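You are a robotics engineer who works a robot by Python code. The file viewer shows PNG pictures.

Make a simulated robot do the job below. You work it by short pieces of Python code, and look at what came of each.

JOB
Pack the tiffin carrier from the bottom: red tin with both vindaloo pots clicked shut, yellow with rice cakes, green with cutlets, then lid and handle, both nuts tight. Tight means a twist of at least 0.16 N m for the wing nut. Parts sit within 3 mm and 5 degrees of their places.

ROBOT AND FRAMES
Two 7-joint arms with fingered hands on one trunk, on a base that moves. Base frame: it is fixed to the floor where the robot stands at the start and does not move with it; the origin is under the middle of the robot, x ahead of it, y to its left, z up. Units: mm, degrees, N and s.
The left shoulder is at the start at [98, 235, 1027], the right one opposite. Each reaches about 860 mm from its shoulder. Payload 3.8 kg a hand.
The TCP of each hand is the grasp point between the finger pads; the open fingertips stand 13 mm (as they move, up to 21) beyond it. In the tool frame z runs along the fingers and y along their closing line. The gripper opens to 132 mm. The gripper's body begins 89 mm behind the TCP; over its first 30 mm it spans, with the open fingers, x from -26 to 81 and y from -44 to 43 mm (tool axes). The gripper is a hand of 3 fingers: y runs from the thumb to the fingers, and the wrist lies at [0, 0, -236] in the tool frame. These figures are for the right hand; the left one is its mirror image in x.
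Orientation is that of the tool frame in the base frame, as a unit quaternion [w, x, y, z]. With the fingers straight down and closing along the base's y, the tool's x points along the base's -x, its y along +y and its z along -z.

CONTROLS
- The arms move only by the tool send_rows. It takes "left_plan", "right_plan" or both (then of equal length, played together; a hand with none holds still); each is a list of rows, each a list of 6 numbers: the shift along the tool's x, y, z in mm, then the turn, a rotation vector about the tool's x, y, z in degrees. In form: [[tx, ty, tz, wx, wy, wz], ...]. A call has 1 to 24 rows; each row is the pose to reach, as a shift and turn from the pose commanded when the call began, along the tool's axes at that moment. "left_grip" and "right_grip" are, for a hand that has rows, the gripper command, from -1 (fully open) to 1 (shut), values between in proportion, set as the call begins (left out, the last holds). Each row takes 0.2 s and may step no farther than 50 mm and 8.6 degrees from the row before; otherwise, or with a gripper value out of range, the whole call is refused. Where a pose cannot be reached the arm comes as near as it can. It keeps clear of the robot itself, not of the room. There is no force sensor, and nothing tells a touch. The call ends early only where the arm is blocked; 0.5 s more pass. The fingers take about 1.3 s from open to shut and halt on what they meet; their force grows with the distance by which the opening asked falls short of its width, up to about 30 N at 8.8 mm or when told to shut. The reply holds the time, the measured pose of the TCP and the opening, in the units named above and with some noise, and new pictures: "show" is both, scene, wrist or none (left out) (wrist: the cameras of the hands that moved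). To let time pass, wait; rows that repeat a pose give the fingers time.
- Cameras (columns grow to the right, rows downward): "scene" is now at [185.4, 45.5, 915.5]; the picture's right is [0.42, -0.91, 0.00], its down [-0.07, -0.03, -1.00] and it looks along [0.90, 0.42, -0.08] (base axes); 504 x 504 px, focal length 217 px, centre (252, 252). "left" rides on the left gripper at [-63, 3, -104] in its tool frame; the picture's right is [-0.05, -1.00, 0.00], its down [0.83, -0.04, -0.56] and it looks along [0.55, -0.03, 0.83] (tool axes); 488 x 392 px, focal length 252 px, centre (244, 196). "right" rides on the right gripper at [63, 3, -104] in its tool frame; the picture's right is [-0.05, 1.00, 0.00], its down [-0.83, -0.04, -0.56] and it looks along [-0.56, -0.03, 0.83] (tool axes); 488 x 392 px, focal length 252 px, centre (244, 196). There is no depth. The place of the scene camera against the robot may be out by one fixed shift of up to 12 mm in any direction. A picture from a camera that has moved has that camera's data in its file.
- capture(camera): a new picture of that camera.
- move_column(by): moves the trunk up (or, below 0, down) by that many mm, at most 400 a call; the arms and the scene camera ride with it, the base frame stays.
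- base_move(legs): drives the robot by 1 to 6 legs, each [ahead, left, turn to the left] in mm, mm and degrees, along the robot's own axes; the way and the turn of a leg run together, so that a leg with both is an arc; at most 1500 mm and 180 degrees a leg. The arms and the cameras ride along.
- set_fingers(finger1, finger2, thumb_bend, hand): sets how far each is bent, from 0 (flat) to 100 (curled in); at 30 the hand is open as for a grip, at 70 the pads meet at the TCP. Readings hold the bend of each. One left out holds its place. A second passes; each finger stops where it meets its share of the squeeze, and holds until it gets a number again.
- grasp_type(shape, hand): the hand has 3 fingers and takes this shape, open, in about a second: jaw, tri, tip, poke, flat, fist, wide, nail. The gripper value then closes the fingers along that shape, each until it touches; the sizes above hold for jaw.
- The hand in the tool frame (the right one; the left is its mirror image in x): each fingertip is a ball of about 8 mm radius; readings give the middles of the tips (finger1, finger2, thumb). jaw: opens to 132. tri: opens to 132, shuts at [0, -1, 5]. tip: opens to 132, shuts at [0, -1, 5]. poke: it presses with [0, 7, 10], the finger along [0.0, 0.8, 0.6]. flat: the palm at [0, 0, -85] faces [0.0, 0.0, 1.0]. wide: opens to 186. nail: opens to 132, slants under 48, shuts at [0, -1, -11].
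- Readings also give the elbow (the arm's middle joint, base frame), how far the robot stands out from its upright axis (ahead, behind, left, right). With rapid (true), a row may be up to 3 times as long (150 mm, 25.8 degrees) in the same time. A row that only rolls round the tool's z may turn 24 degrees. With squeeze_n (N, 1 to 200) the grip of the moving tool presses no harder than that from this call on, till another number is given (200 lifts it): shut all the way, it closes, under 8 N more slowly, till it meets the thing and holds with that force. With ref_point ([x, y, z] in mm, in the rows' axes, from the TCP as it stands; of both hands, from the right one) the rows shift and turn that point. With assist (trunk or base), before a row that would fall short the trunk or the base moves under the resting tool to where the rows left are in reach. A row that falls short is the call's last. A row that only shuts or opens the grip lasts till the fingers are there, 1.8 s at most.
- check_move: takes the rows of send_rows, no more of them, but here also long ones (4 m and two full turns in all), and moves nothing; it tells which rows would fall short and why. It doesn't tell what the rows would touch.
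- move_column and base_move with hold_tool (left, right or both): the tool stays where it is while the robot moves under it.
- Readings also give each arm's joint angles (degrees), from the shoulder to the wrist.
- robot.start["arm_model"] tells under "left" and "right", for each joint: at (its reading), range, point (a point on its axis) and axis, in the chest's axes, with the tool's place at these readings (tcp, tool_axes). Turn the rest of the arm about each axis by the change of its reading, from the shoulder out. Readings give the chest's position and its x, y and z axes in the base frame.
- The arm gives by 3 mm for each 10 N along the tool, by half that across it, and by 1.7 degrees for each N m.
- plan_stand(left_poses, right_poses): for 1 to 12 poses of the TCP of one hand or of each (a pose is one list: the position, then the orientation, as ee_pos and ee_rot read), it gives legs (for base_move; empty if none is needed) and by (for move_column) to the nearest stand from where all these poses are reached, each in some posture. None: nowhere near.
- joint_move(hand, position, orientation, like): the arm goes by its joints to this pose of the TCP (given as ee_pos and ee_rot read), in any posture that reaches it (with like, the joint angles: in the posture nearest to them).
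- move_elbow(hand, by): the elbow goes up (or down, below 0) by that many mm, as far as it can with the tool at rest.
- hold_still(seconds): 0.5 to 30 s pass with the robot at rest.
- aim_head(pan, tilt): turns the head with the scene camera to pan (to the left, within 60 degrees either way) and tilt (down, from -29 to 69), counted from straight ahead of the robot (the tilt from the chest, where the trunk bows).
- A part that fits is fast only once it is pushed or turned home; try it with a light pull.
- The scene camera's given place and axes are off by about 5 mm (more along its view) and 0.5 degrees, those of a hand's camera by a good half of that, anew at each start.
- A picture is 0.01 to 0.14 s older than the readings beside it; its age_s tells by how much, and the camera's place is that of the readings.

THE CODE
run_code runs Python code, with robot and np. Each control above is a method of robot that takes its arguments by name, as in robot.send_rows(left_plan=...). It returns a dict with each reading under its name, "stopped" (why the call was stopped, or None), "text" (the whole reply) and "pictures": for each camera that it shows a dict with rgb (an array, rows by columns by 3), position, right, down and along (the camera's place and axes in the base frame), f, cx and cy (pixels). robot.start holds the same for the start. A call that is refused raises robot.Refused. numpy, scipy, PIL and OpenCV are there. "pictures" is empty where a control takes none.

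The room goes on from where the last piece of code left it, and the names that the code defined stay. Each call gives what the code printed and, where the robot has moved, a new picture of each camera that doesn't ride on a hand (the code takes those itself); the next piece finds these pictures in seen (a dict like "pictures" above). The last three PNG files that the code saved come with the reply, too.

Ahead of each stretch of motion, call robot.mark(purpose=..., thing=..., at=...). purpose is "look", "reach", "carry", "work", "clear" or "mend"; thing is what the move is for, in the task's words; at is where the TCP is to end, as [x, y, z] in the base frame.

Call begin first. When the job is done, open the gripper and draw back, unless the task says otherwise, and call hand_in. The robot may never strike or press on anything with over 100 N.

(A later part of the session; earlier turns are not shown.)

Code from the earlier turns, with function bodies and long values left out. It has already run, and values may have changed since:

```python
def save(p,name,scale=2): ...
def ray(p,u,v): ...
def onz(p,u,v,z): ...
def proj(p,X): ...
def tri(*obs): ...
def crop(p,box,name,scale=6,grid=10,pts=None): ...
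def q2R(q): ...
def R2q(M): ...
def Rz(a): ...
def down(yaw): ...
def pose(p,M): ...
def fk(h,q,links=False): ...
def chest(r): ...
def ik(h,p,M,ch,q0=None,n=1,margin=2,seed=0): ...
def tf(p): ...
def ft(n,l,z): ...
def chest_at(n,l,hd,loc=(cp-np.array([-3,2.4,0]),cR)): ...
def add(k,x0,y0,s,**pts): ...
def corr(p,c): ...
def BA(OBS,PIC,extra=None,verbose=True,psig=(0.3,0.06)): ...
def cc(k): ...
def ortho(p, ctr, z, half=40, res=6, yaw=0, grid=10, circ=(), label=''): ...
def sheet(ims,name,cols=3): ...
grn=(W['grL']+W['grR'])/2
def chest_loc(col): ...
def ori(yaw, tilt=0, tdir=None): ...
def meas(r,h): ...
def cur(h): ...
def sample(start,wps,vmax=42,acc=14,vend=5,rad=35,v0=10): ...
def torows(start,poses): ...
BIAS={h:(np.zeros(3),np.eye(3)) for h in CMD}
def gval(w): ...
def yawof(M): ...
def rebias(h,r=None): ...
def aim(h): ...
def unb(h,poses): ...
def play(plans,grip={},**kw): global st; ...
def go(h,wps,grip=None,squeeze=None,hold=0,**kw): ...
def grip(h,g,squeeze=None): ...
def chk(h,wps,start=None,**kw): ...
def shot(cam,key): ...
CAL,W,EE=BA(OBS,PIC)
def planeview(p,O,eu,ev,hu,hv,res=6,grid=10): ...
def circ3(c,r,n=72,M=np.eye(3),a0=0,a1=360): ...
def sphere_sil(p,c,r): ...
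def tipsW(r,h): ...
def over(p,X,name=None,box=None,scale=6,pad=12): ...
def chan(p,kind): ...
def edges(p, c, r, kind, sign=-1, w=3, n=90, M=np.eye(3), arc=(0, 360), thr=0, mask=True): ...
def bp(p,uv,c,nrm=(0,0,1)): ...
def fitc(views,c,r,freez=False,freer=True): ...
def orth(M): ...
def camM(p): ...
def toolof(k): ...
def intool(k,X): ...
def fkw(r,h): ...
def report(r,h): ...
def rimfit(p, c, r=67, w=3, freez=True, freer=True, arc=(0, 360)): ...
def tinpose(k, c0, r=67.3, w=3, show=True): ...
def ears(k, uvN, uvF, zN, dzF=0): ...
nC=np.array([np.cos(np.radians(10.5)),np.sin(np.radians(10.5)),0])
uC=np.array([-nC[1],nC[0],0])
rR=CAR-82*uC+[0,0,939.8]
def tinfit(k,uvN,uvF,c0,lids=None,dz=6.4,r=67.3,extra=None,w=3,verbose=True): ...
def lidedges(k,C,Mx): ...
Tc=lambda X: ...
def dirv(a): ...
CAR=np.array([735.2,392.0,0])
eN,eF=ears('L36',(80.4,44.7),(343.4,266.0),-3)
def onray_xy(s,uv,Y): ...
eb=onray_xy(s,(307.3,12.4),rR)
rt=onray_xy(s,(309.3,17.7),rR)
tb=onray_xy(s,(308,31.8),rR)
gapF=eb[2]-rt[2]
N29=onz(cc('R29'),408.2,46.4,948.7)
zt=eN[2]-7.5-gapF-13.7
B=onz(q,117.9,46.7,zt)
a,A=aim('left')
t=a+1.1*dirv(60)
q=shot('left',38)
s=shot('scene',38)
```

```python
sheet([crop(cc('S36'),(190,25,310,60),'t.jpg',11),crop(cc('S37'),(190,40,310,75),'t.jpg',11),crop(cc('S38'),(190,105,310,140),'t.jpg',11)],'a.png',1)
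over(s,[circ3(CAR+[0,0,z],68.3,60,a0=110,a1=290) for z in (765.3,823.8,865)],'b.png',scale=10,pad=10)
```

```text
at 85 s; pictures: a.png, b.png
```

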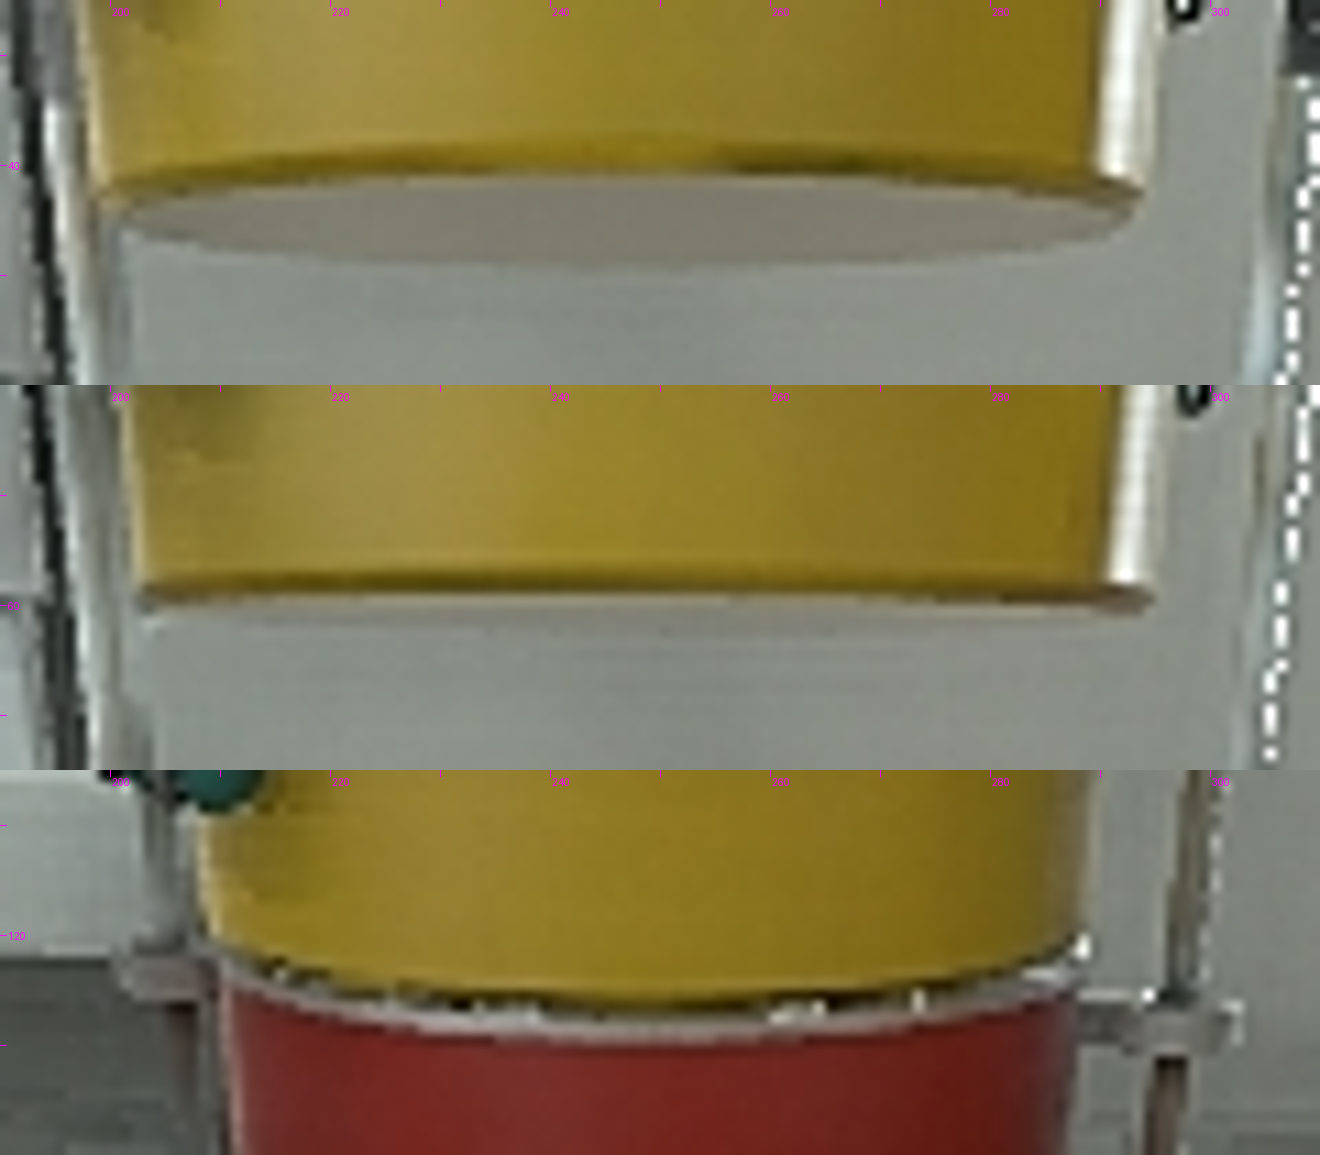

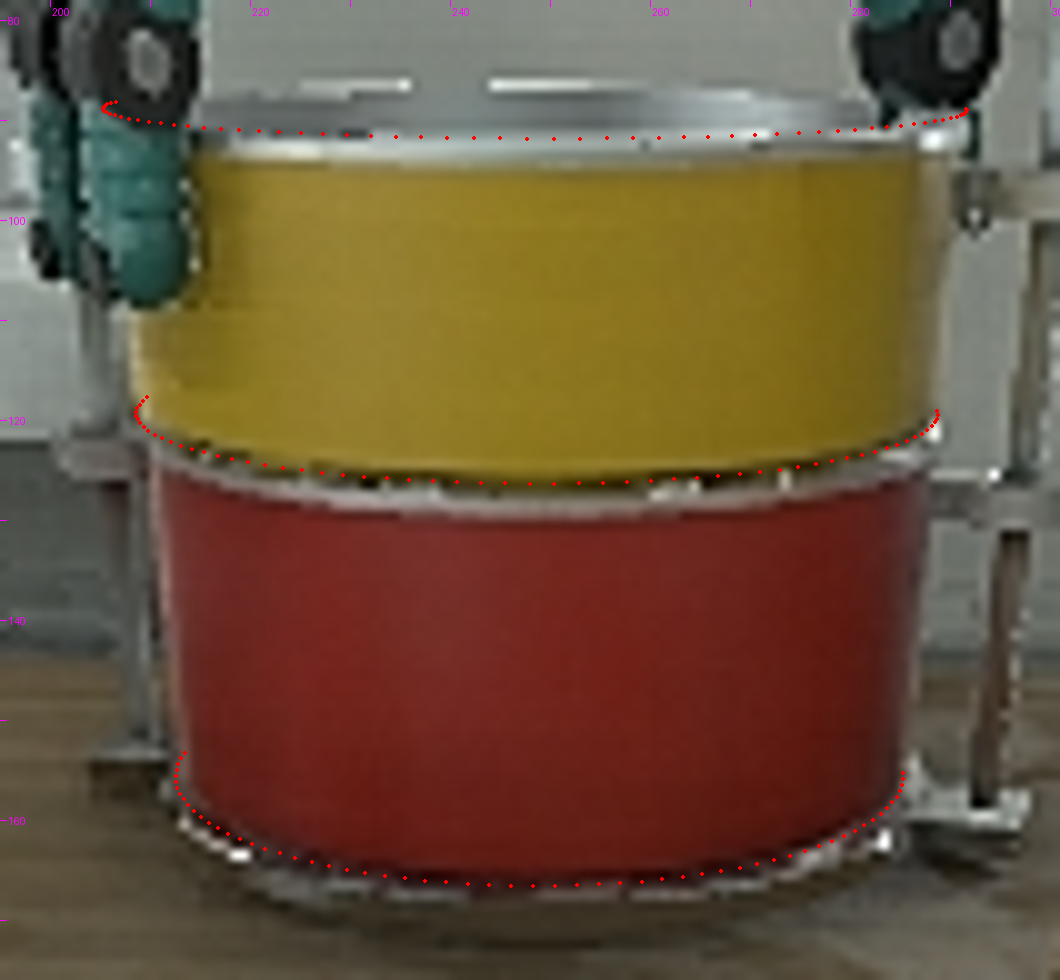

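```python
robot.mark(purpose='clear',thing='yellow tin',at=[734,389,965])
a,A=aim('left')
play({'left':[(a+[0,0,1],A)]*3},{'left':-0.7})
p=shot('right',39); tp,tM=toolof('R39'); print(tp)
RC={}
for nm in ('rc1','rc2','rc4'):
    c=np.r_[W[nm][:2]+[1,0],780.]; e=edges(p,c,20.5,'lum',thr=0.03,w=3.5); print(nm,end=' '); RC[nm],_=fitc([(p,e)],c,20.5)
print(intool('R39',RC['rc2']))
c=RC['rc2']
over(p,[circ3(c,20.5),circ3(np.r_[c[:2],757.5],20.5)],'a.png',scale=9)
over(cc('R25'),[circ3(np.r_[W['rc1'][:2]+[1,0],z],20.5) for z in (757.5,780)],'b.png',scale=9)
```

```text
left t 85.7 p [732.9 388.7 856.9] yaw 52.0 dev [-0.8 -0.7  0.6] fkdev [-0.8 -0.6 -0.2] [0. 0. 0.] w 150.9 bend [18.0, 19.0, 2.0] tips [[-12.3, 87.2, -1.8], [12.7, 86.0, -1.7], [-0.2, -88.2, -4.7]] q [117, 26, -71, 50, -92, 93, -13] chest [202.8, 143.2, 1067.0]
[852.18227234  70.55377823 829.24372257]
rc1 circle [8.7413e+02 5.3000e-01 7.8000e+02] r 20.89 n [73] mad 0.10
rc2 circle [855.73  73.74 780.  ] r 20.95 n [73] mad 0.10
rc4 circle [927.3   71.07 780.  ] r 20.88 n [77] mad 0.10
[ 4.45979508  2.33468731 49.21777039]
at 86 s; pictures: scene, a.png, b.png
```

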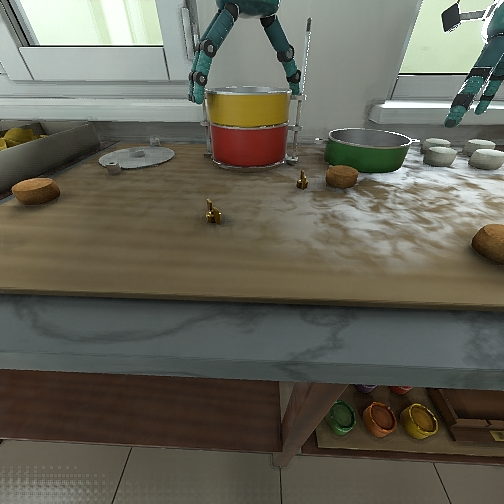

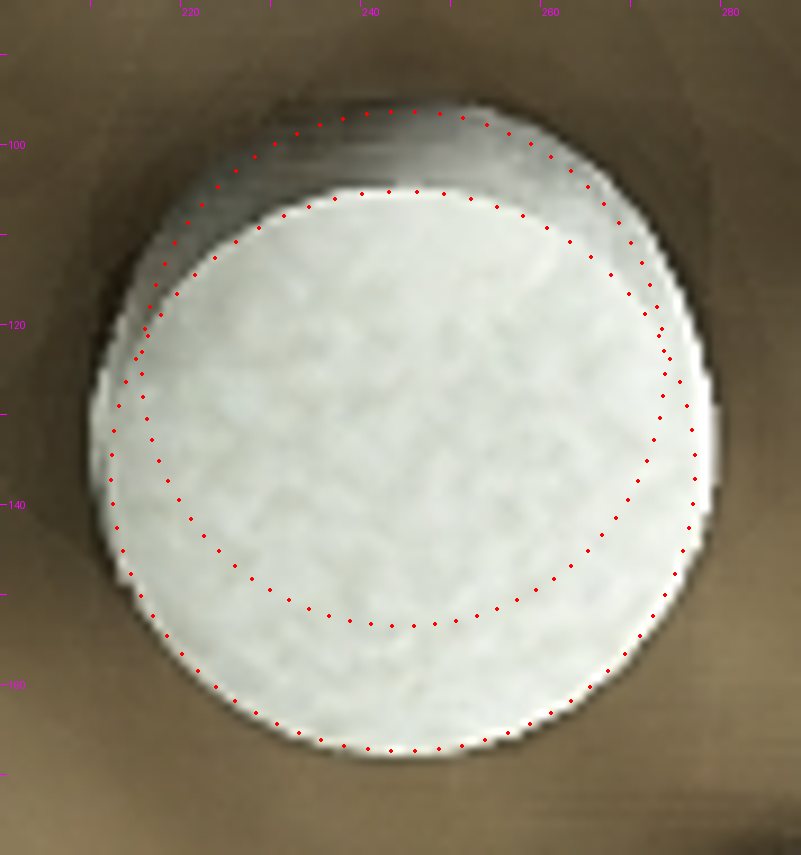

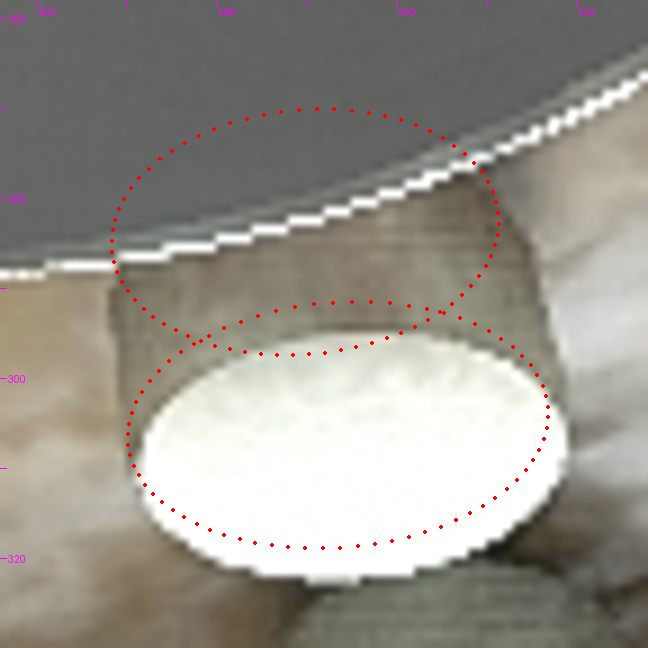

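```python
def gw(w): return float(np.clip(1-w/93,-1,1))
robot.mark(purpose='reach',thing='rice cake',at=[855.5,73.5,785])
a,A=aim('left'); ML=ori(70.5,4,0)
wl=[(a+[0,0,112],A,25),((560,500,965),ML,50),((467.7,564.8,830),ML)]
chk('left',wl)
pl_=sample(aim('left'),wl,vmax=44,v0=6,acc=12)
BIAS['right']=(np.array([-0.5,-1.9,-1.6]),np.eye(3))
a,A=aim('right'); t=a+A@np.array([4.2,1.3,0]); t[2]=785.3
pr=sample((a,A),[(t+[0,0,30],A),(t,A)],vmax=7,v0=1,acc=0.6,vend=2,rad=10)
print(len(pl_),len(pr),[round(x[0][2]) for x in pr])
```

```text
16 rows; max err 0.0 end q [ 93.  86. -65. 120. -89.  80.  13.] min [ 93.  25. -71.  45. -91.  80. -15.] max [126.  86. -62. 120. -82. 102.  18.]
every row is in reach
left fingertips at the last pose, as now bent (base frame): [[390.0, 604.0, 827.0], [382.0, 582.0, 826.0], [551.0, 534.0, 840.0]]
16 15 [828, 826, 824, 822, 819, 815, 810, 806, 802, 798, 795, 792, 790, 787, 785]
at 86 s; pictures: scene
```

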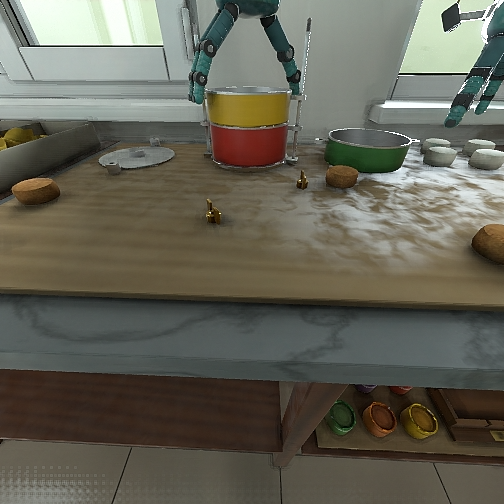

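```python
a,A=aim('left')
wl=[(a+[0,0,112],A,25),((560,490,965),ML,50),((467.7,562,865),ML)]
pl_=sample(aim('left'),wl,vmax=44,v0=6,acc=12)
play({'right':pr,'left':pl_},{'right':gw(57)})
p0=shot('right',40)
grip('right',1,squeeze=6)
p=shot('right',41); q=shot('left',41); save(p0,'a.png'); save(p,'b.png'); save(q,'c.png')
```

```text
right t 89.3 p [853.9  73.6 785.1] yaw -109.6 dev [-1.  -0.8 -0.2] fkdev [ 0.7 -2.5 -0.9] [-0.3  0.2 -0.1] w 56.6 bend [53.0, 53.0, 53.0] tips [[11.6, 36.2, 5.0], [-12.8, 35.9, 5.7], [-0.5, -36.1, 4.0]] q [98, 69, -75, 74, 93, -81, 72] chest [203.1, 141.8, 1069.8]
left t 89.3 p [468.5 561.2 866. ] yaw 70.6 dev [ 0.8 -0.8  1. ] fkdev [ 0.8 -0.9  0.2] [0.1 0.1 0.2] w 158.3 bend [18.0, 18.0, 10.0] tips [[-11.7, 87.4, -3.3], [12.0, 86.4, -2.4], [-0.1, -88.0, -3.6]] q [95, 87, -61, 120, -86, 85, 13] chest [203.1, 141.8, 1069.8]
right t 91.0 p [853.9  73.7 785.4] yaw -109.6 dev [-1.  -0.7  0.1] fkdev [ 0.7 -2.5 -0.9] [-0.3  0.2 -0.1] w 37.9 bend [59.0, 59.0, 59.0] tips [[12.3, 26.5, 5.4], [-12.0, 26.6, 4.4], [-0.1, -26.9, 3.7]] q [98, 69, -75, 74, 93, -81, 72] chest [203.0, 141.8, 1069.8]
at 91 s; pictures: scene, a.png, b.png, c.png
```

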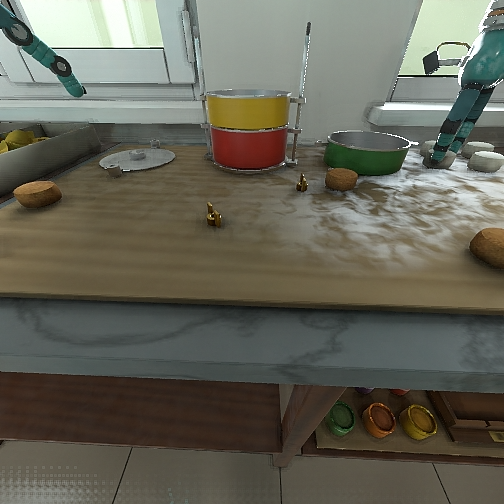

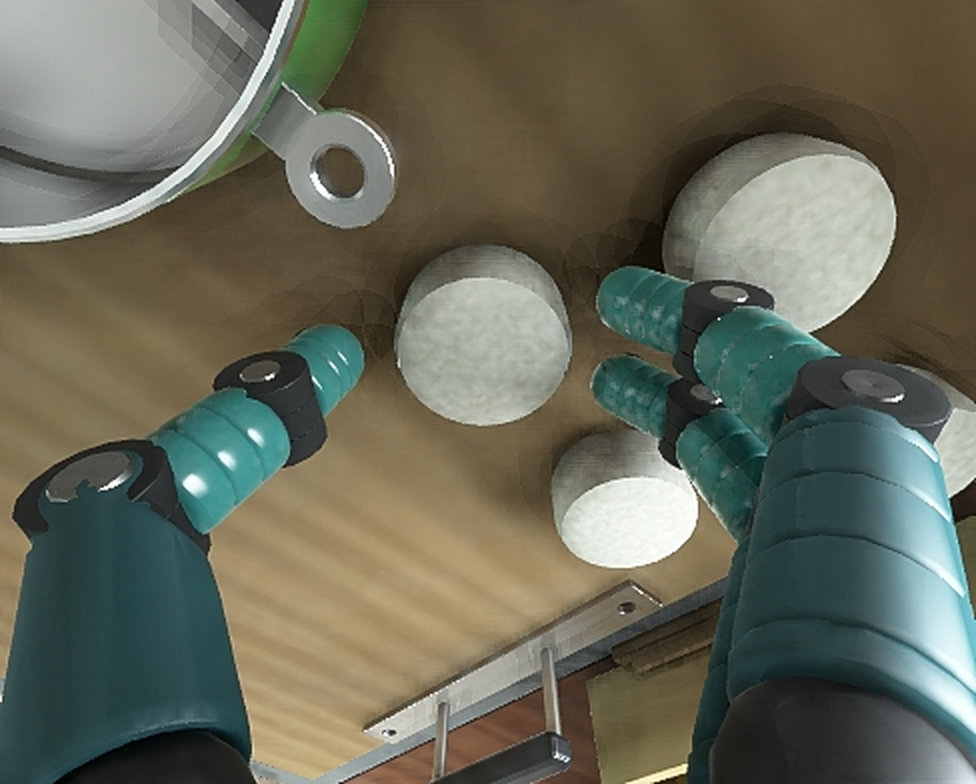

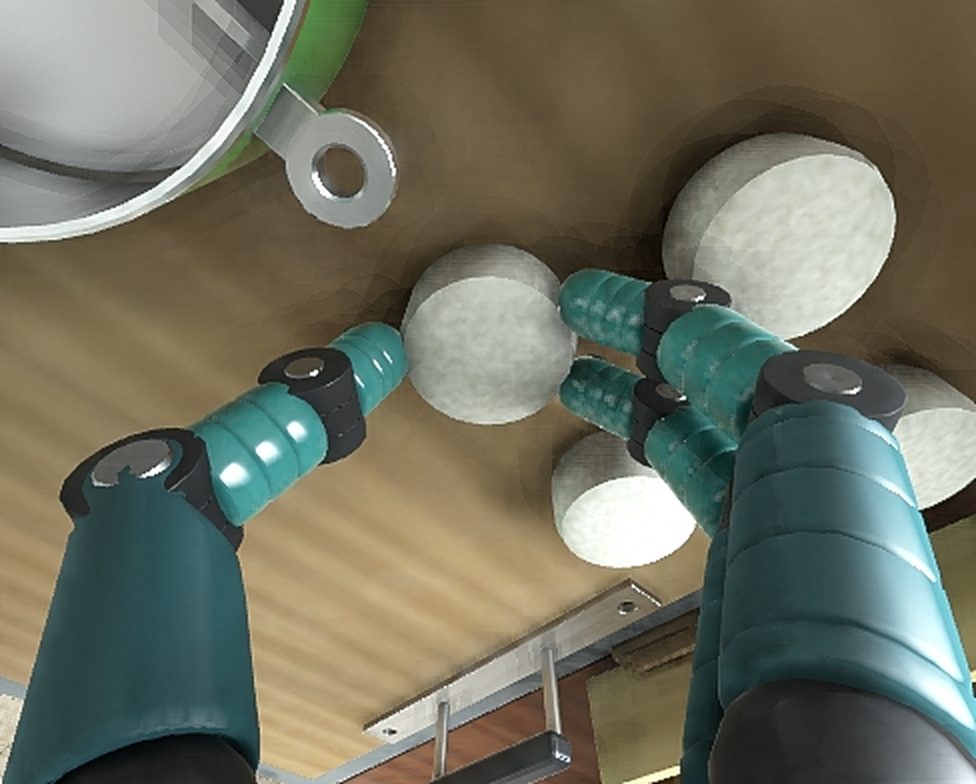

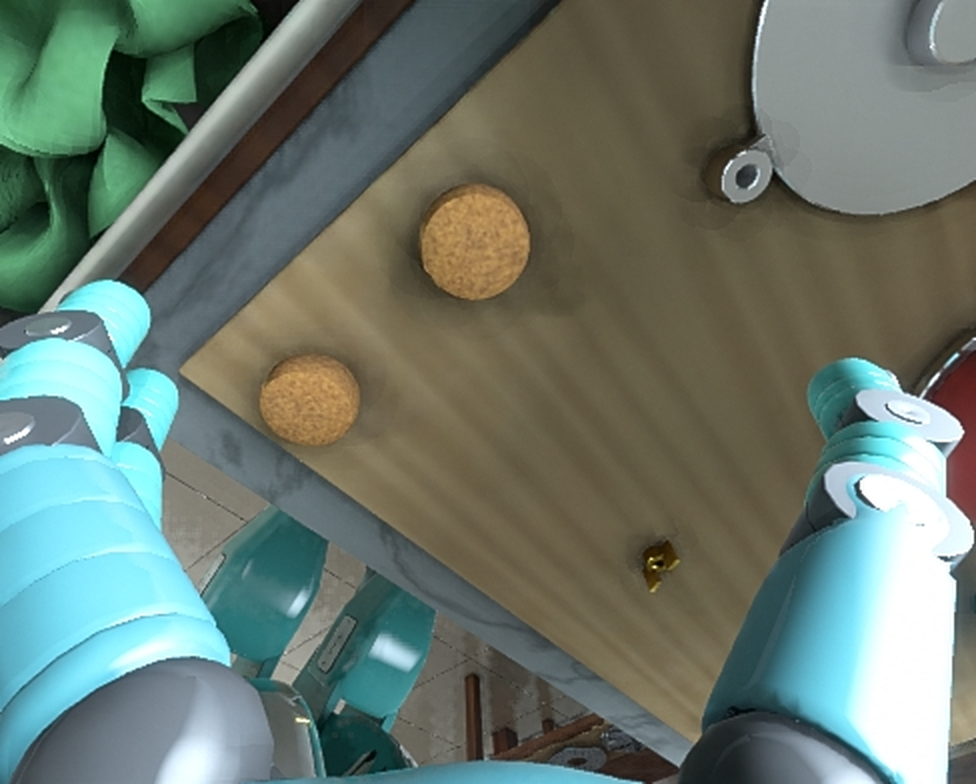

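```python
def toolpt(k,uv,x):
    q=cc(k); tp,tM=toolof(k); X=bp(q,np.array([uv],float),tp+tM[:,0]*x,tM[:,0])[0]; return intool(k,X).round(1)
for k,pts in (('R41',[(688,292),(831,378),(305,368),(130,463)]),('R40',[(728,292),(873,386),(260,371),(90,478)])):
    print(k,[toolpt(k,(u/2,v/2),x) for (u,v),x in zip(pts,(21,22,10,11))])
tp,tM=toolof('R41'); c=np.r_[RC['rc2'][:2],781.3]; C,_=fitc([(p,edges(p,c,20.5,'lum',thr=0.02,w=3.5))],c,20.5); print(intool('R41',C))
```

```text
R41 [array([21. , 43.3, -7.7]), array([ 22. ,  52. , -42.6]), array([ 10. , -36.5, -12.3]), array([ 11. , -55.8, -42.2])]
R40 [array([21. , 50.9, -8.7]), array([ 22. ,  56.4, -45.1]), array([ 10. , -46. , -12.7]), array([ 11. , -60.3, -45.5])]
circle [856.84  73.11 781.3 ] r 20.61 n [66] mad 0.07
[1.80275629 1.87004398 2.95107952]
at 91 s; pictures: none, as the robot has not moved
```

```python
def handpts(op=0):
    # (centre, radius) samples; op = extra opening per side
    P_=[]
    def seg(a,b,r0,r1,n=6):
        for t in np.linspace(0,1,n): P_.append((np.array(a)*(1-t)+np.array(b)*t,r0*(1-t)+r1*t))
    for x in (12,-12):
        tip=(x,26.5+op,5);dip=(x,43.3+.8*op,-8);pip=(x,52+.45*op,-43);base=(x*1.3,31,-88)
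        seg(tip,dip,8,8.3);seg(dip,pip,8.5,9);seg(pip,base,9.5,10)
        for j in (dip,pip):
            for a in np.radians(np.arange(0,360,30)): P_.append((np.array(j)+[np.sign(x)*8.8,8.5*np.cos(a),8.5*np.sin(a)],0))
    tip=(0,-26.5-op,3.7);dip=(0,-36.5-op,-12.5);pip=(0,-55.8-.5*op,-42.5);base=(0,-28,-88)
    seg(tip,dip,8.7,9);seg(dip,pip,9.3,10);seg(pip,base,10.5,11)
    for j,rr in ((dip,9.3),(pip,10.3)):
        for a in np.radians(np.arange(0,360,30)):
            for x in (-10,10): P_.append((np.array(j)+[x,rr*np.cos(a),rr*np.sin(a)],0))
    return np.array([x[0] for x in P_]),np.array([x[1] for x in P_])
def clear(c,ang,phi,z,op,rim=865,rodtop=940,nb=(),hcake=24,cen=(1,1.9)):
    # carrier frame, compartment at 45 deg, rod at +90; fingers toward 135+phi
    HP,HR=handpts(op); M=down(45+phi); T=np.r_[c*dirv(ang)[:2],z]-M@np.r_[cen,0]; X=T+HP@M.T
    r=np.linalg.norm(X[:,:2],axis=1)
    wall=np.where(X[:,2]<rim,66-r,np.hypot(np.maximum(np.abs(r-67)-1,0),X[:,2]-rim))-HR
    rod=np.min([np.hypot(np.linalg.norm(X[:,:2]-[0,sy],axis=1),np.maximum(X[:,2]-rodtop,0))-3-HR for sy in (82,-82)])
    fl=rim-38.5
    div=np.hypot(np.maximum(np.minimum(np.abs(X[:,0]),np.abs(X[:,1]))-1.3,0),np.maximum(X[:,2]-(fl+13.5),0))-HR
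    n=min([ (np.hypot(np.maximum(np.linalg.norm(X[:,:2]-38*dirv(a)[:2],axis=1)-21.5,0),np.maximum(X[:,2]-(fl+hcake),0))-HR).min() for a in nb] or [99])
    return [round(float(v),1) for v in (wall.min(),rod,div.min(),n)]
for z in (858,861,864):
    for c in (36,38):
        for phi in (10,15,20,25):
            print(z,c,phi,clear(c,45,phi,z,3,nb=(135,)),clear(c,45,phi,z,3,nb=(315,))[3])
```

```text
858 36 10 [-6.8, 6.3, 5.2, -4.4] 13.2
858 36 15 [-5.8, 10.2, 5.3, -5.0] 15.9
858 36 20 [-7.6, 13.7, 5.3, -5.2] 18.6
858 36 25 [-9.2, 16.9, 5.3, -5.2] 21.2
858 38 10 [-8.1, 4.4, 5.0, -3.1] 15.1
858 38 15 [-7.5, 8.3, 5.1, -3.9] 17.8
858 38 20 [-9.3, 12.0, 5.1, -4.4] 20.5
858 38 25 [-11.0, 15.3, 5.1, -4.4] 23.1
861 36 10 [-6.8, 6.3, 8.1, -1.9] 13.9
861 36 15 [-4.4, 10.2, 8.2, -2.3] 16.5
861 36 20 [-4.0, 13.7, 8.3, -2.4] 19.1
861 36 25 [-5.5, 16.9, 8.2, -2.4] 21.7
861 38 10 [-8.1, 4.4, 8.0, -1.1] 15.8
861 38 15 [-5.6, 8.3, 8.0, -1.6] 18.4
861 38 20 [-5.7, 12.0, 8.1, -1.9] 21.0
861 38 25 [-7.3, 15.3, 8.1, -1.9] 23.6
864 36 10 [-4.9, 6.3, 11.1, 0.9] 15.0
864 36 15 [-2.6, 10.2, 11.2, 0.6] 17.5
864 36 20 [-1.7, 13.7, 11.2, 0.6] 20.0
864 36 25 [-3.3, 16.9, 11.2, 0.6] 22.5
864 38 10 [-6.3, 4.4, 11.0, 1.5] 16.8
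864 38 15 [-3.9, 8.3, 11.0, 1.1] 19.3
864 38 20 [-3.3, 12.0, 11.1, 0.9] 21.9
864 38 25 [-4.9, 15.3, 11.1, 0.9] 24.4
at 91 s; pictures: none, as the robot has not moved
```

```python
for z in (865,867):
    for c,ang,phi in ((37,45,18),(37,47,18),(37,47,22),(37,43,15)): print(z,c,ang,phi,clear(c,ang,phi,z,0,nb=(135,)),clear(c,ang,phi,z,3,nb=(135,)))
CAR=np.array([735.2,391.5,0])
def comp_pose(comp,c=37.3,phi=18):
    yaw={45:45+phi,135:-45-phi,225:-135+phi,315:135-phi}[comp]+10.5
    return CAR+c*dirv(10.5+comp),yaw
X,yaw=comp_pose(225); M=down(yaw); print(X,yaw)
t=X-M@np.array([1.3,1.9,0])
a,A=aim('right')
robot.mark(purpose='carry',thing='rice cake',at=[float(t[0]),float(t[1]),866])
wps=[(a+[0,0,70],A,30),((700,230,935),M,50),(t-45*nC+[0,0,935],M,25),(t+[0,0,925],M,15),(t+[0,0,888],M)]
chk('right',wps,vmax=40)
HP,HR=handpts(0)
def pathclear(ps,op=0):
    HP,HR=handpts(op); m=1e9
    rods=[CAR[:2]+sg*82*uC[:2] for sg in (1,-1)]
    for i in range(len(ps)-1):
        for f in np.linspace(0,1,6):
            p_=ps[i][0]*(1-f)+ps[i+1][0]*f; X=p_+HP@ps[i][1].T
            for r_ in rods: m=min(m,(np.hypot(np.linalg.norm(X[:,:2]-r_,axis=1),np.maximum(X[:,2]-940,0))-3-HR).min())
    return round(float(m),1)
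print('rod clearance',pathclear(sample(aim('right'),wps)))
```

```text
865 37 45 18 [0.6, 11.7, 12.0, 2.6] [-1.5, 11.5, 12.1, 1.7]
865 37 47 18 [0.6, 11.1, 12.0, 2.2] [-0.8, 10.9, 12.2, 1.6]
865 37 47 22 [0.1, 13.7, 12.0, 2.2] [-2.1, 13.6, 12.2, 1.5]
865 37 43 15 [0.6, 10.1, 12.0, 3.1] [-1.1, 9.8, 12.0, 2.0]
867 37 45 18 [1.5, 11.7, 14.0, 4.4] [-0.5, 11.5, 14.1, 3.7]
867 37 47 18 [1.7, 11.1, 14.0, 4.1] [0.1, 10.9, 14.2, 3.6]
867 37 47 22 [0.9, 13.7, 14.0, 4.1] [-1.1, 13.6, 14.2, 3.5]
867 37 43 15 [1.8, 10.1, 14.0, 4.8] [-0.2, 9.8, 14.0, 3.9]
[714.07304736 360.76009316   0.        ] -106.5
17 rows; max err 0.0 end q [119.  34. -75.  66.  95. -93.  99.] min [ 99.  34. -75.  65.  93. -96.  73.] max [123.  71. -71.  94.  99. -82. 108.]
every row is in reach
right fingertips at the last pose, as now bent (base frame): [[742.0, 363.0, 882.0], [735.0, 340.0, 883.0], [687.0, 367.0, 884.0]]
rod clearance 10.3
at 91 s; pictures: scene
```

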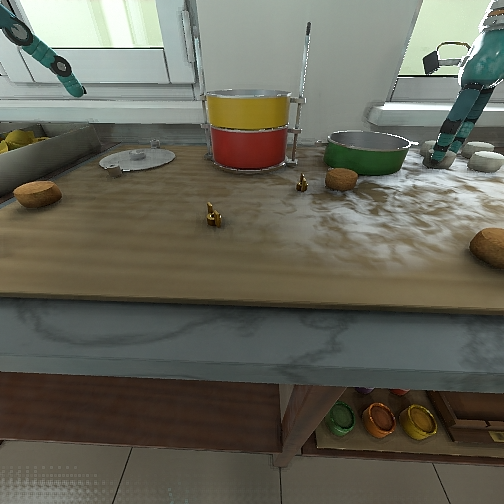

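```python
a,A=aim('right')
go('right',[(a+[0,0,20],A)],vmax=10,v0=4,acc=4,vend=6)
p=shot('right',42); tp,tM=toolof('R42'); c=tp+tM@np.array([1.8,1.9,3]); C,_=fitc([(p,edges(p,c,20.5,'lum',thr=0.02,w=3.5))],c,20.5); print(intool('R42',C))
sheet([crop(cc(k),(170,100,320,240),'t.jpg',4) for k in ('R41','R42')],'a.png',2)
```

```text
right t 92.3 p [853.7  73.5 805.5] yaw -109.6 dev [-1.2 -0.9  0.2] fkdev [ 0.3 -1.2  0.1] [-0.3  0.2 -0.1] w 35.0 bend [59.0, 59.0, 60.0] tips [[12.3, 26.7, 4.0], [-12.0, 26.6, 4.4], [-0.1, -26.9, 3.7]] q [100, 70, -74, 75, 93, -83, 73] chest [203.1, 141.8, 1069.8]
circle [857.93  74.76 803.11] r 20.54 n [63] mad 0.09
[2.29223196 1.87583947 2.99748219]
at 92 s; pictures: scene, a.png
```

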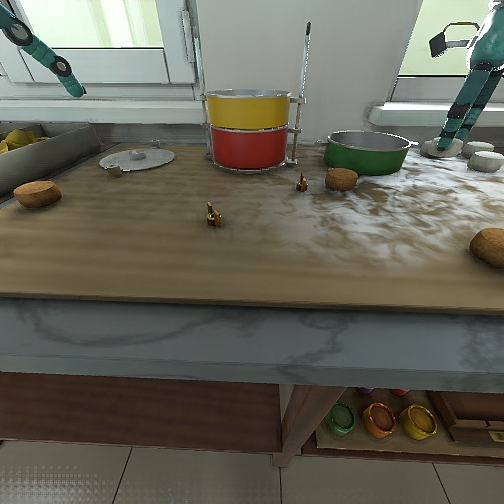

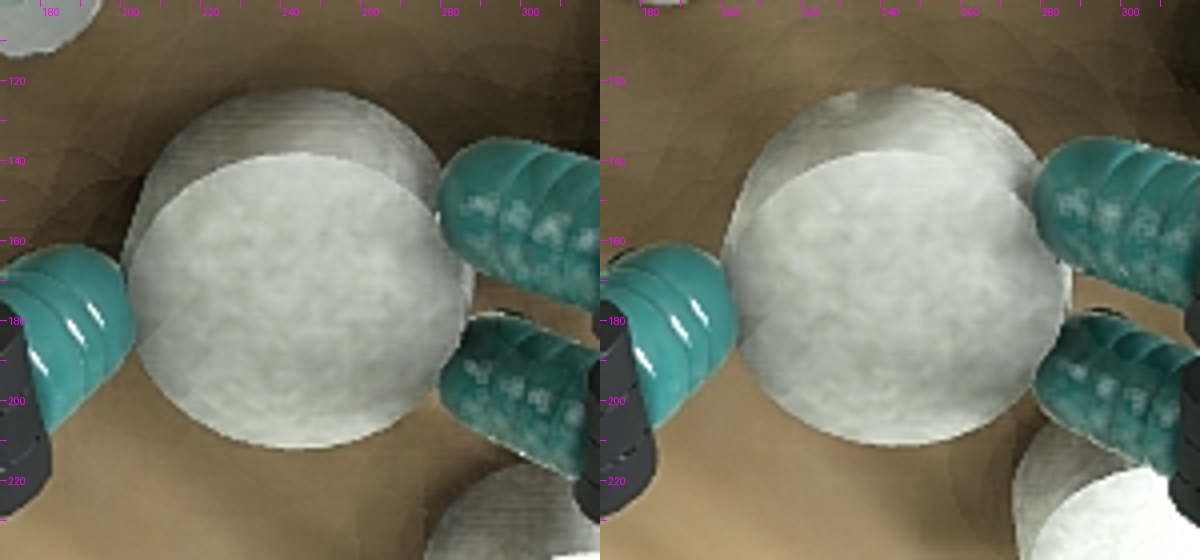

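```python
st=robot.hold_still(seconds=1.0); report(st,'right')
p=shot('right',43); tp,tM=toolof('R43'); c=tp+tM@np.array([1.8,1.9,3]); C,_=fitc([(p,edges(p,c,20.5,'lum',thr=0.02,w=3.5))],c,20.5); print(intool('R43',C))
```

```text
right t 93.3 p [853.7  73.6 805.6] yaw -109.6 dev [-1.2 -0.8  0.3] fkdev [ 0.2 -1.6 -0.5] [-0.3  0.2 -0.1] w 35.1 bend [59.0, 59.0, 60.0] tips [[12.3, 26.7, 4.0], [-12.0, 26.6, 4.4], [-0.1, -26.9, 3.7]] q [100, 70, -74, 75, 93, -83, 73] chest [203.1, 141.8, 1069.8]
circle [858.02  74.79 803.11] r 20.55 n [61] mad 0.10
[2.25303076 1.98552091 2.99775671]
at 93 s; pictures: scene
```

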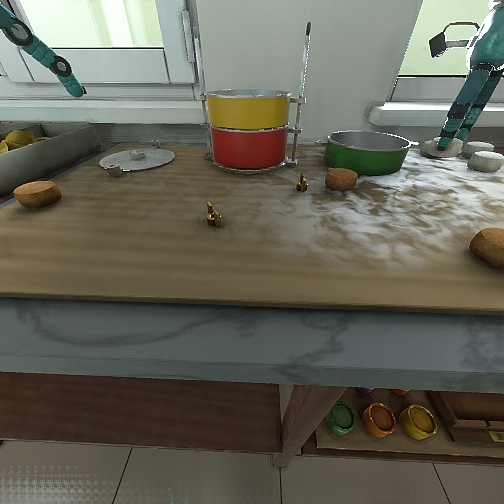

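```python
a,A=aim('right'); t=X-M@np.array([1.8,1.9,0])
wps=[(a+[0,0,55],A,30),((700,230,935),M,50),(t-45*nC+[0,0,935],M,25),(t+[0,0,925],M,15),(t+[0,0,886],M)]
go('right',wps,vmax=38,acc=9,v0=8,vend=3)
p=shot('right',44); tp,tM=toolof('R44'); print(tp); c=tp+tM@np.array([1.8,1.9,3.5]); C,_=fitc([(p,edges(p,c,20.5,'lum',thr=0.02,w=3.5))],c,20.5); print(intool('R44',C))
Cr,_=fitc([(p,rimfit(p,CAR+[0,0,865]))],CAR+[0,0,865],67.3,freer=False)
d=C-Cr; print('cake in tin frame',d@nC,d@uC)
save(p,'a.png'); ortho(p,Cr,840,80,6,10.5,circ=[66]).save('b.png')
```

```text
right t 97.3 p [713.1 358.6 885.8] yaw -106.8 dev [ 1.4 -1.  -0.2] fkdev [ 2.  -0.8  0.4] [-0.2  0.3 -0.3] w 35.1 bend [59.0, 59.0, 60.0] tips [[12.3, 26.7, 4.0], [-12.0, 26.6, 4.4], [-0.1, -26.9, 3.7]] q [119, 34, -74, 65, 94, -94, 99] chest [203.9, 142.2, 1068.8]
[713.84885607 358.52828168 886.41661663]
circle [716.07 360.05 882.9 ] r 20.63 n [65] mad 0.11
[2.12396549 1.68995662 3.49813866]
circle [736.91 392.37 865.  ] r 67.30 n [69] mad 0.22
cake in tin frame -26.38590503964678 -27.97579411013468
at 97 s; pictures: scene, a.png, b.png
```

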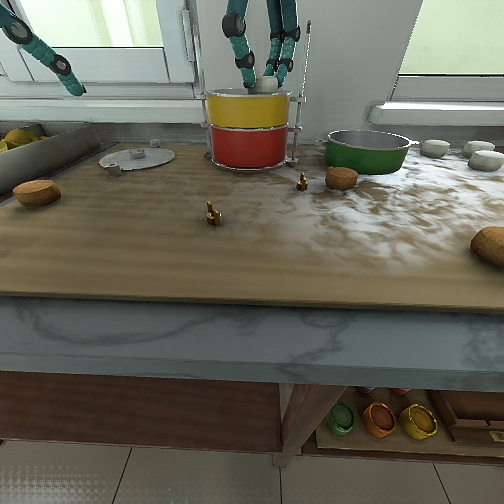

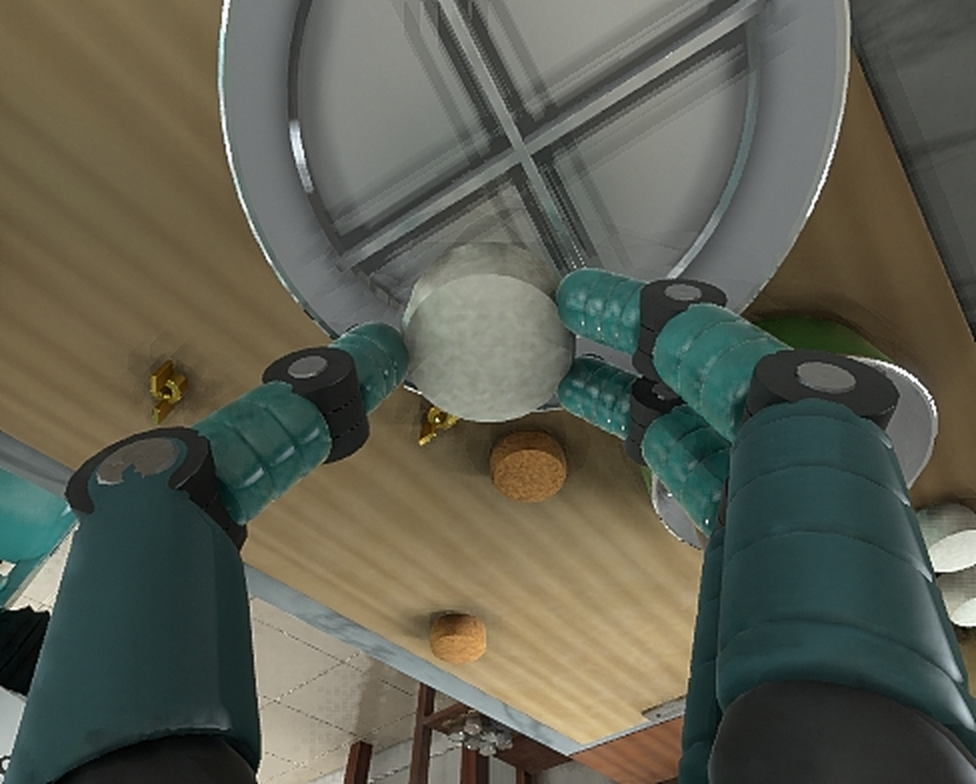

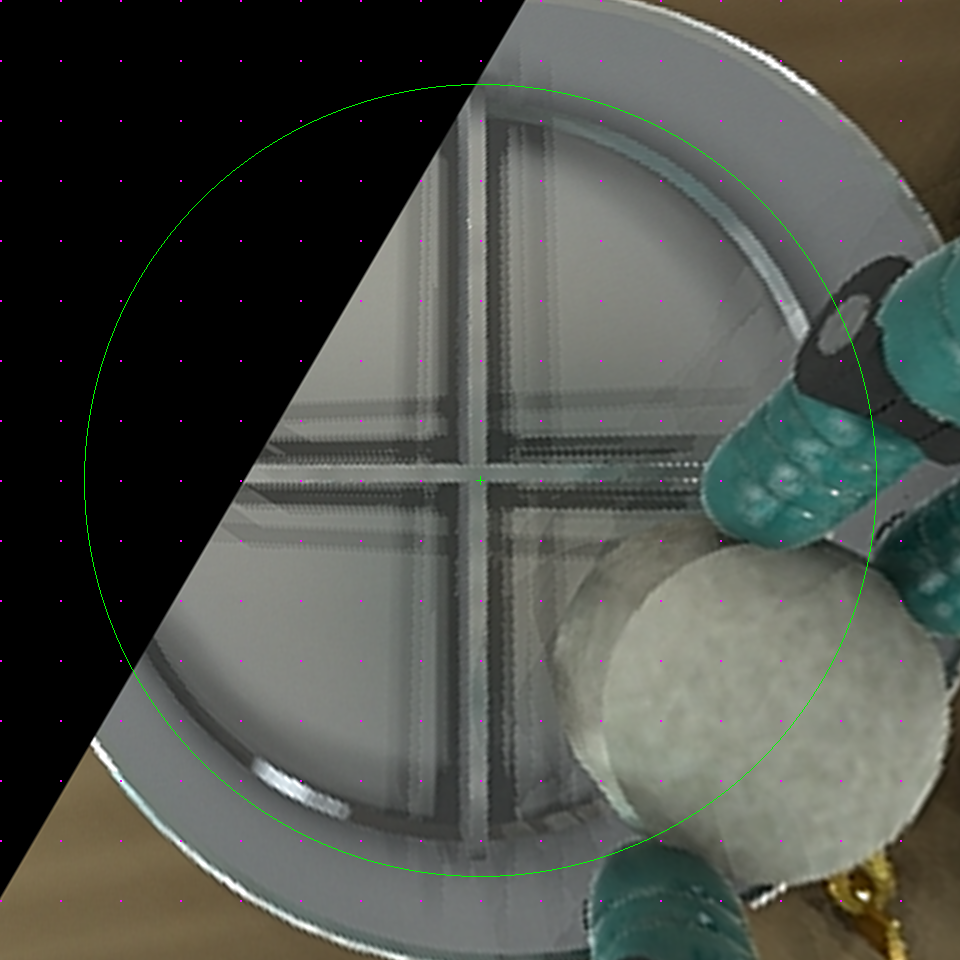

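```python
a,A=aim('right'); t=a+1.3*nC+1.8*uC
go('right',[(t-[0,0,6],A),(t-[0,0,20.5],A)],vmax=8,rad=3,v0=5,vend=3)
p0=shot('right',45)
robot.mark(purpose='clear',thing='rice cake',at=[float(t[0]),float(t[1]),930])
grip('right',gw(44))
p=shot('right',46); save(p0,'a.png'); save(p,'b.png')
```

```text
right t 98.4 p [711.4 361.3 863.2] yaw -106.7 dev [-1.3 -0.3 -2.3] fkdev [ 0.7  0.4 -1.8] [-0.2  0.3 -0.2] w 35.1 bend [59.0, 59.0, 60.0] tips [[12.3, 26.7, 4.0], [-12.0, 26.6, 4.4], [-0.1, -26.9, 3.7]] q [117, 33, -74, 65, 92, -92, 99] chest [203.9, 142.2, 1068.8]
right t 99.5 p [713.6 362.2 864.1] yaw -106.8 dev [ 0.9  0.6 -1.4] fkdev [ 2.4  0.  -1.2] [-0.2  0.3 -0.3] w 42.4 bend [57.0, 57.0, 57.0] tips [[11.5, 30.3, 4.6], [-12.3, 30.1, 5.8], [0.0, -29.0, 4.2]] q [117, 33, -74, 65, 92, -92, 99] chest [204.0, 142.2, 1068.8]
at 100 s; pictures: scene, a.png, b.png
```

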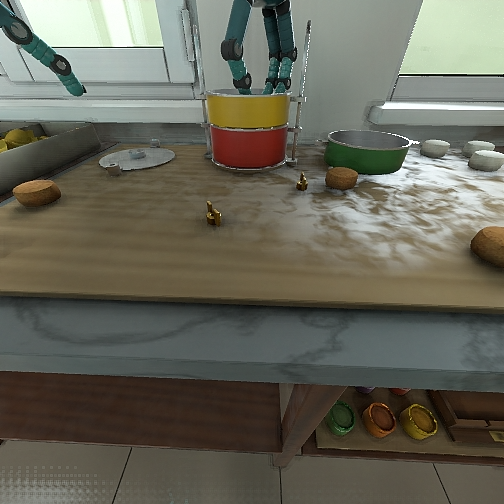

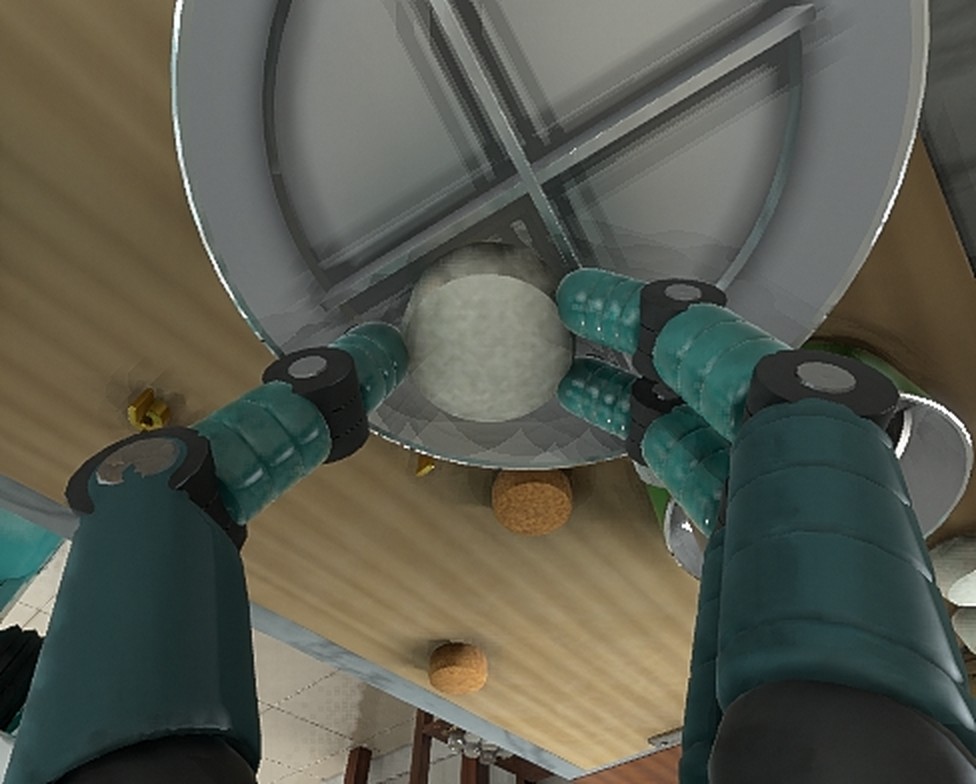

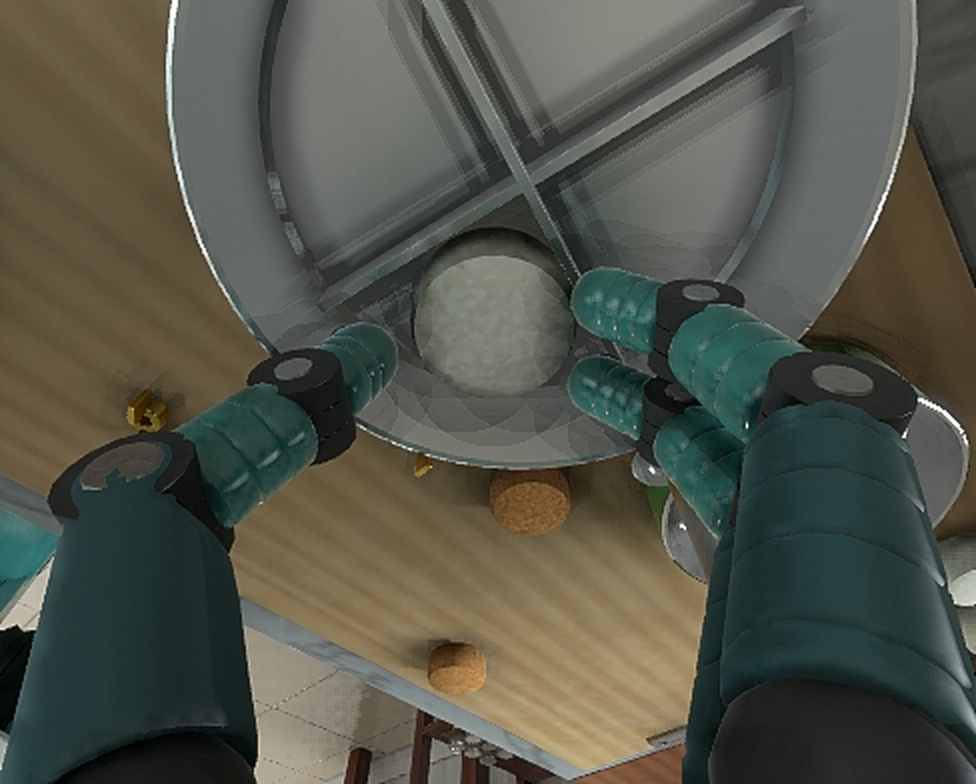

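```python
def cakepos(k,crossuv,comp,ztop=850.7,zc=840,kind='lum',r=20.5):
    q=cc(k); Xc=onz(q,*crossuv,zc); c=np.r_[(Xc+38*dirv(10.5+comp))[:2],ztop]
    for i in range(2): c,_=fitc([(q,edges(q,c,r,kind,thr=0.02,w=3.5-i))],c,r,freer=False)
    d=c-Xc; print('cake vs cross: n %.1f u %.1f c %.1f'%(d@nC,d@uC,np.linalg.norm(d[:2]))); return c
cakepos('R46',(524/2,183/2),225)
sheet([crop(cc('R4'),(110,200,200,290),'t.jpg',6),crop(cc('R2'),(190,200,280,290),'t.jpg',6),crop(cc('S4'),(350,70,440,160),'t.jpg',6),crop(cc('S2'),(280,100,370,190),'t.jpg',6)],'a.png',2)
```

```text
circle [717.38 363.61 850.7 ] r 20.50 n [80] mad 0.26
circle [717.64 363.56 850.7 ] r 20.50 n [79] mad 0.27
cake vs cross: n -23.5 u -26.2 c 35.3
at 100 s; pictures: a.png
```

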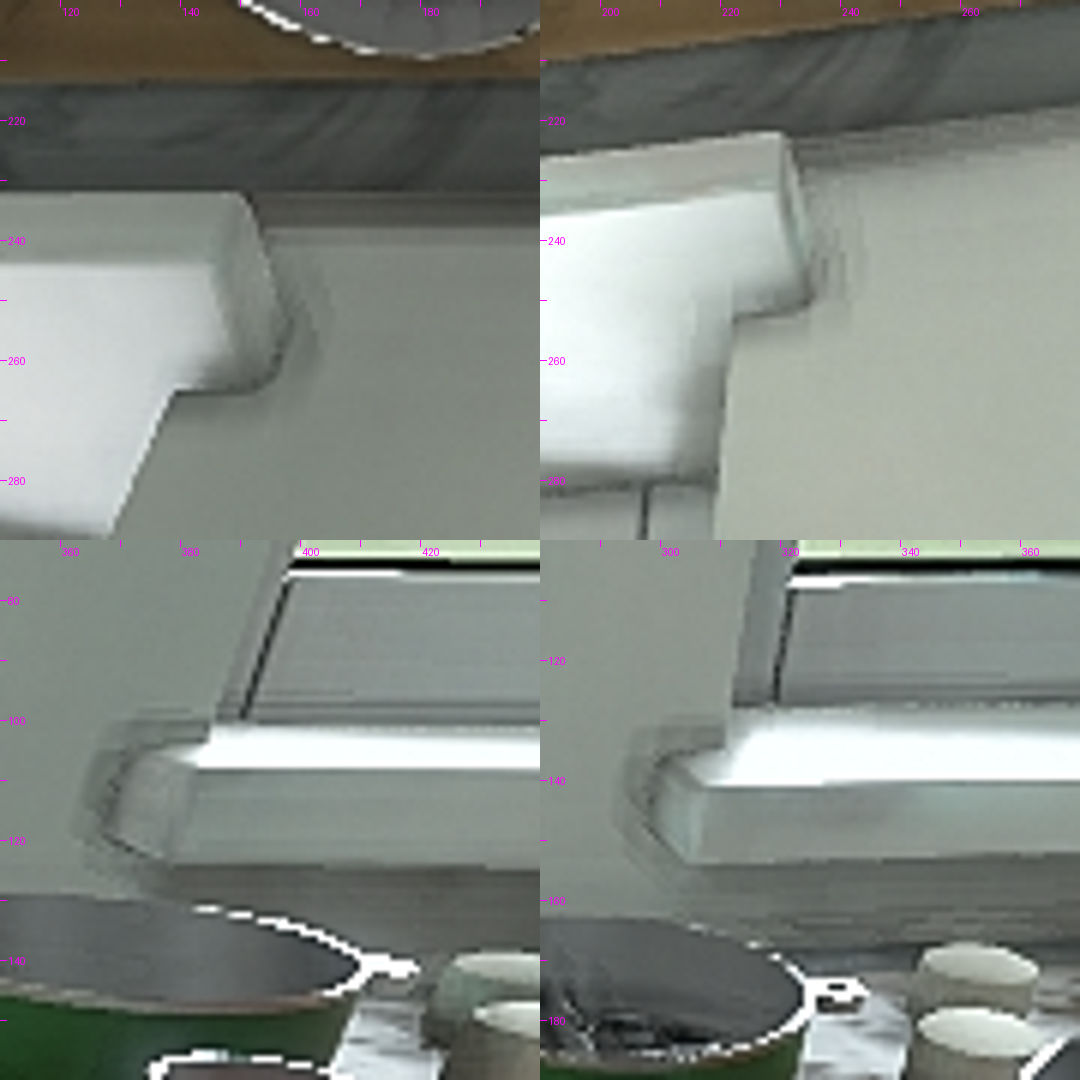

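```python
X1,e=tri((cc('R4'),145.5,244),(cc('R2'),227.5,232),(cc('S4'),381.5,108),(cc('S2'),307.5,141)); print(X1,e,tf(X1))
X2,e=tri((cc('R4'),139,265),(cc('R2'),222.3,253),(cc('S4'),385,104),(cc('S2'),311,134.5)); print(X2,e,tf(X2))
print({k:tf(W[k]) for k in ('rc1','rc3','rc4','hF','lidF')},tf(CAR),tf(grn))
```

```text
[956.4 183.2 826.6] [0.4, 2.8, 2.9, 0.8] [ 954. -195.]
[1014.4  180.9  829.2] [1.0, 0.7, 1.1, 0.9] [1007. -219.]
{'rc1': array([ 804., -332.]), 'rc3': array([ 876., -369.]), 'rc4': array([ 880., -288.]), 'hF': array([ 761., -395.]), 'lidF': array([907., 294.])} [829.  82.] [ 829. -129.]
at 100 s; pictures: none, as the robot has not moved
```

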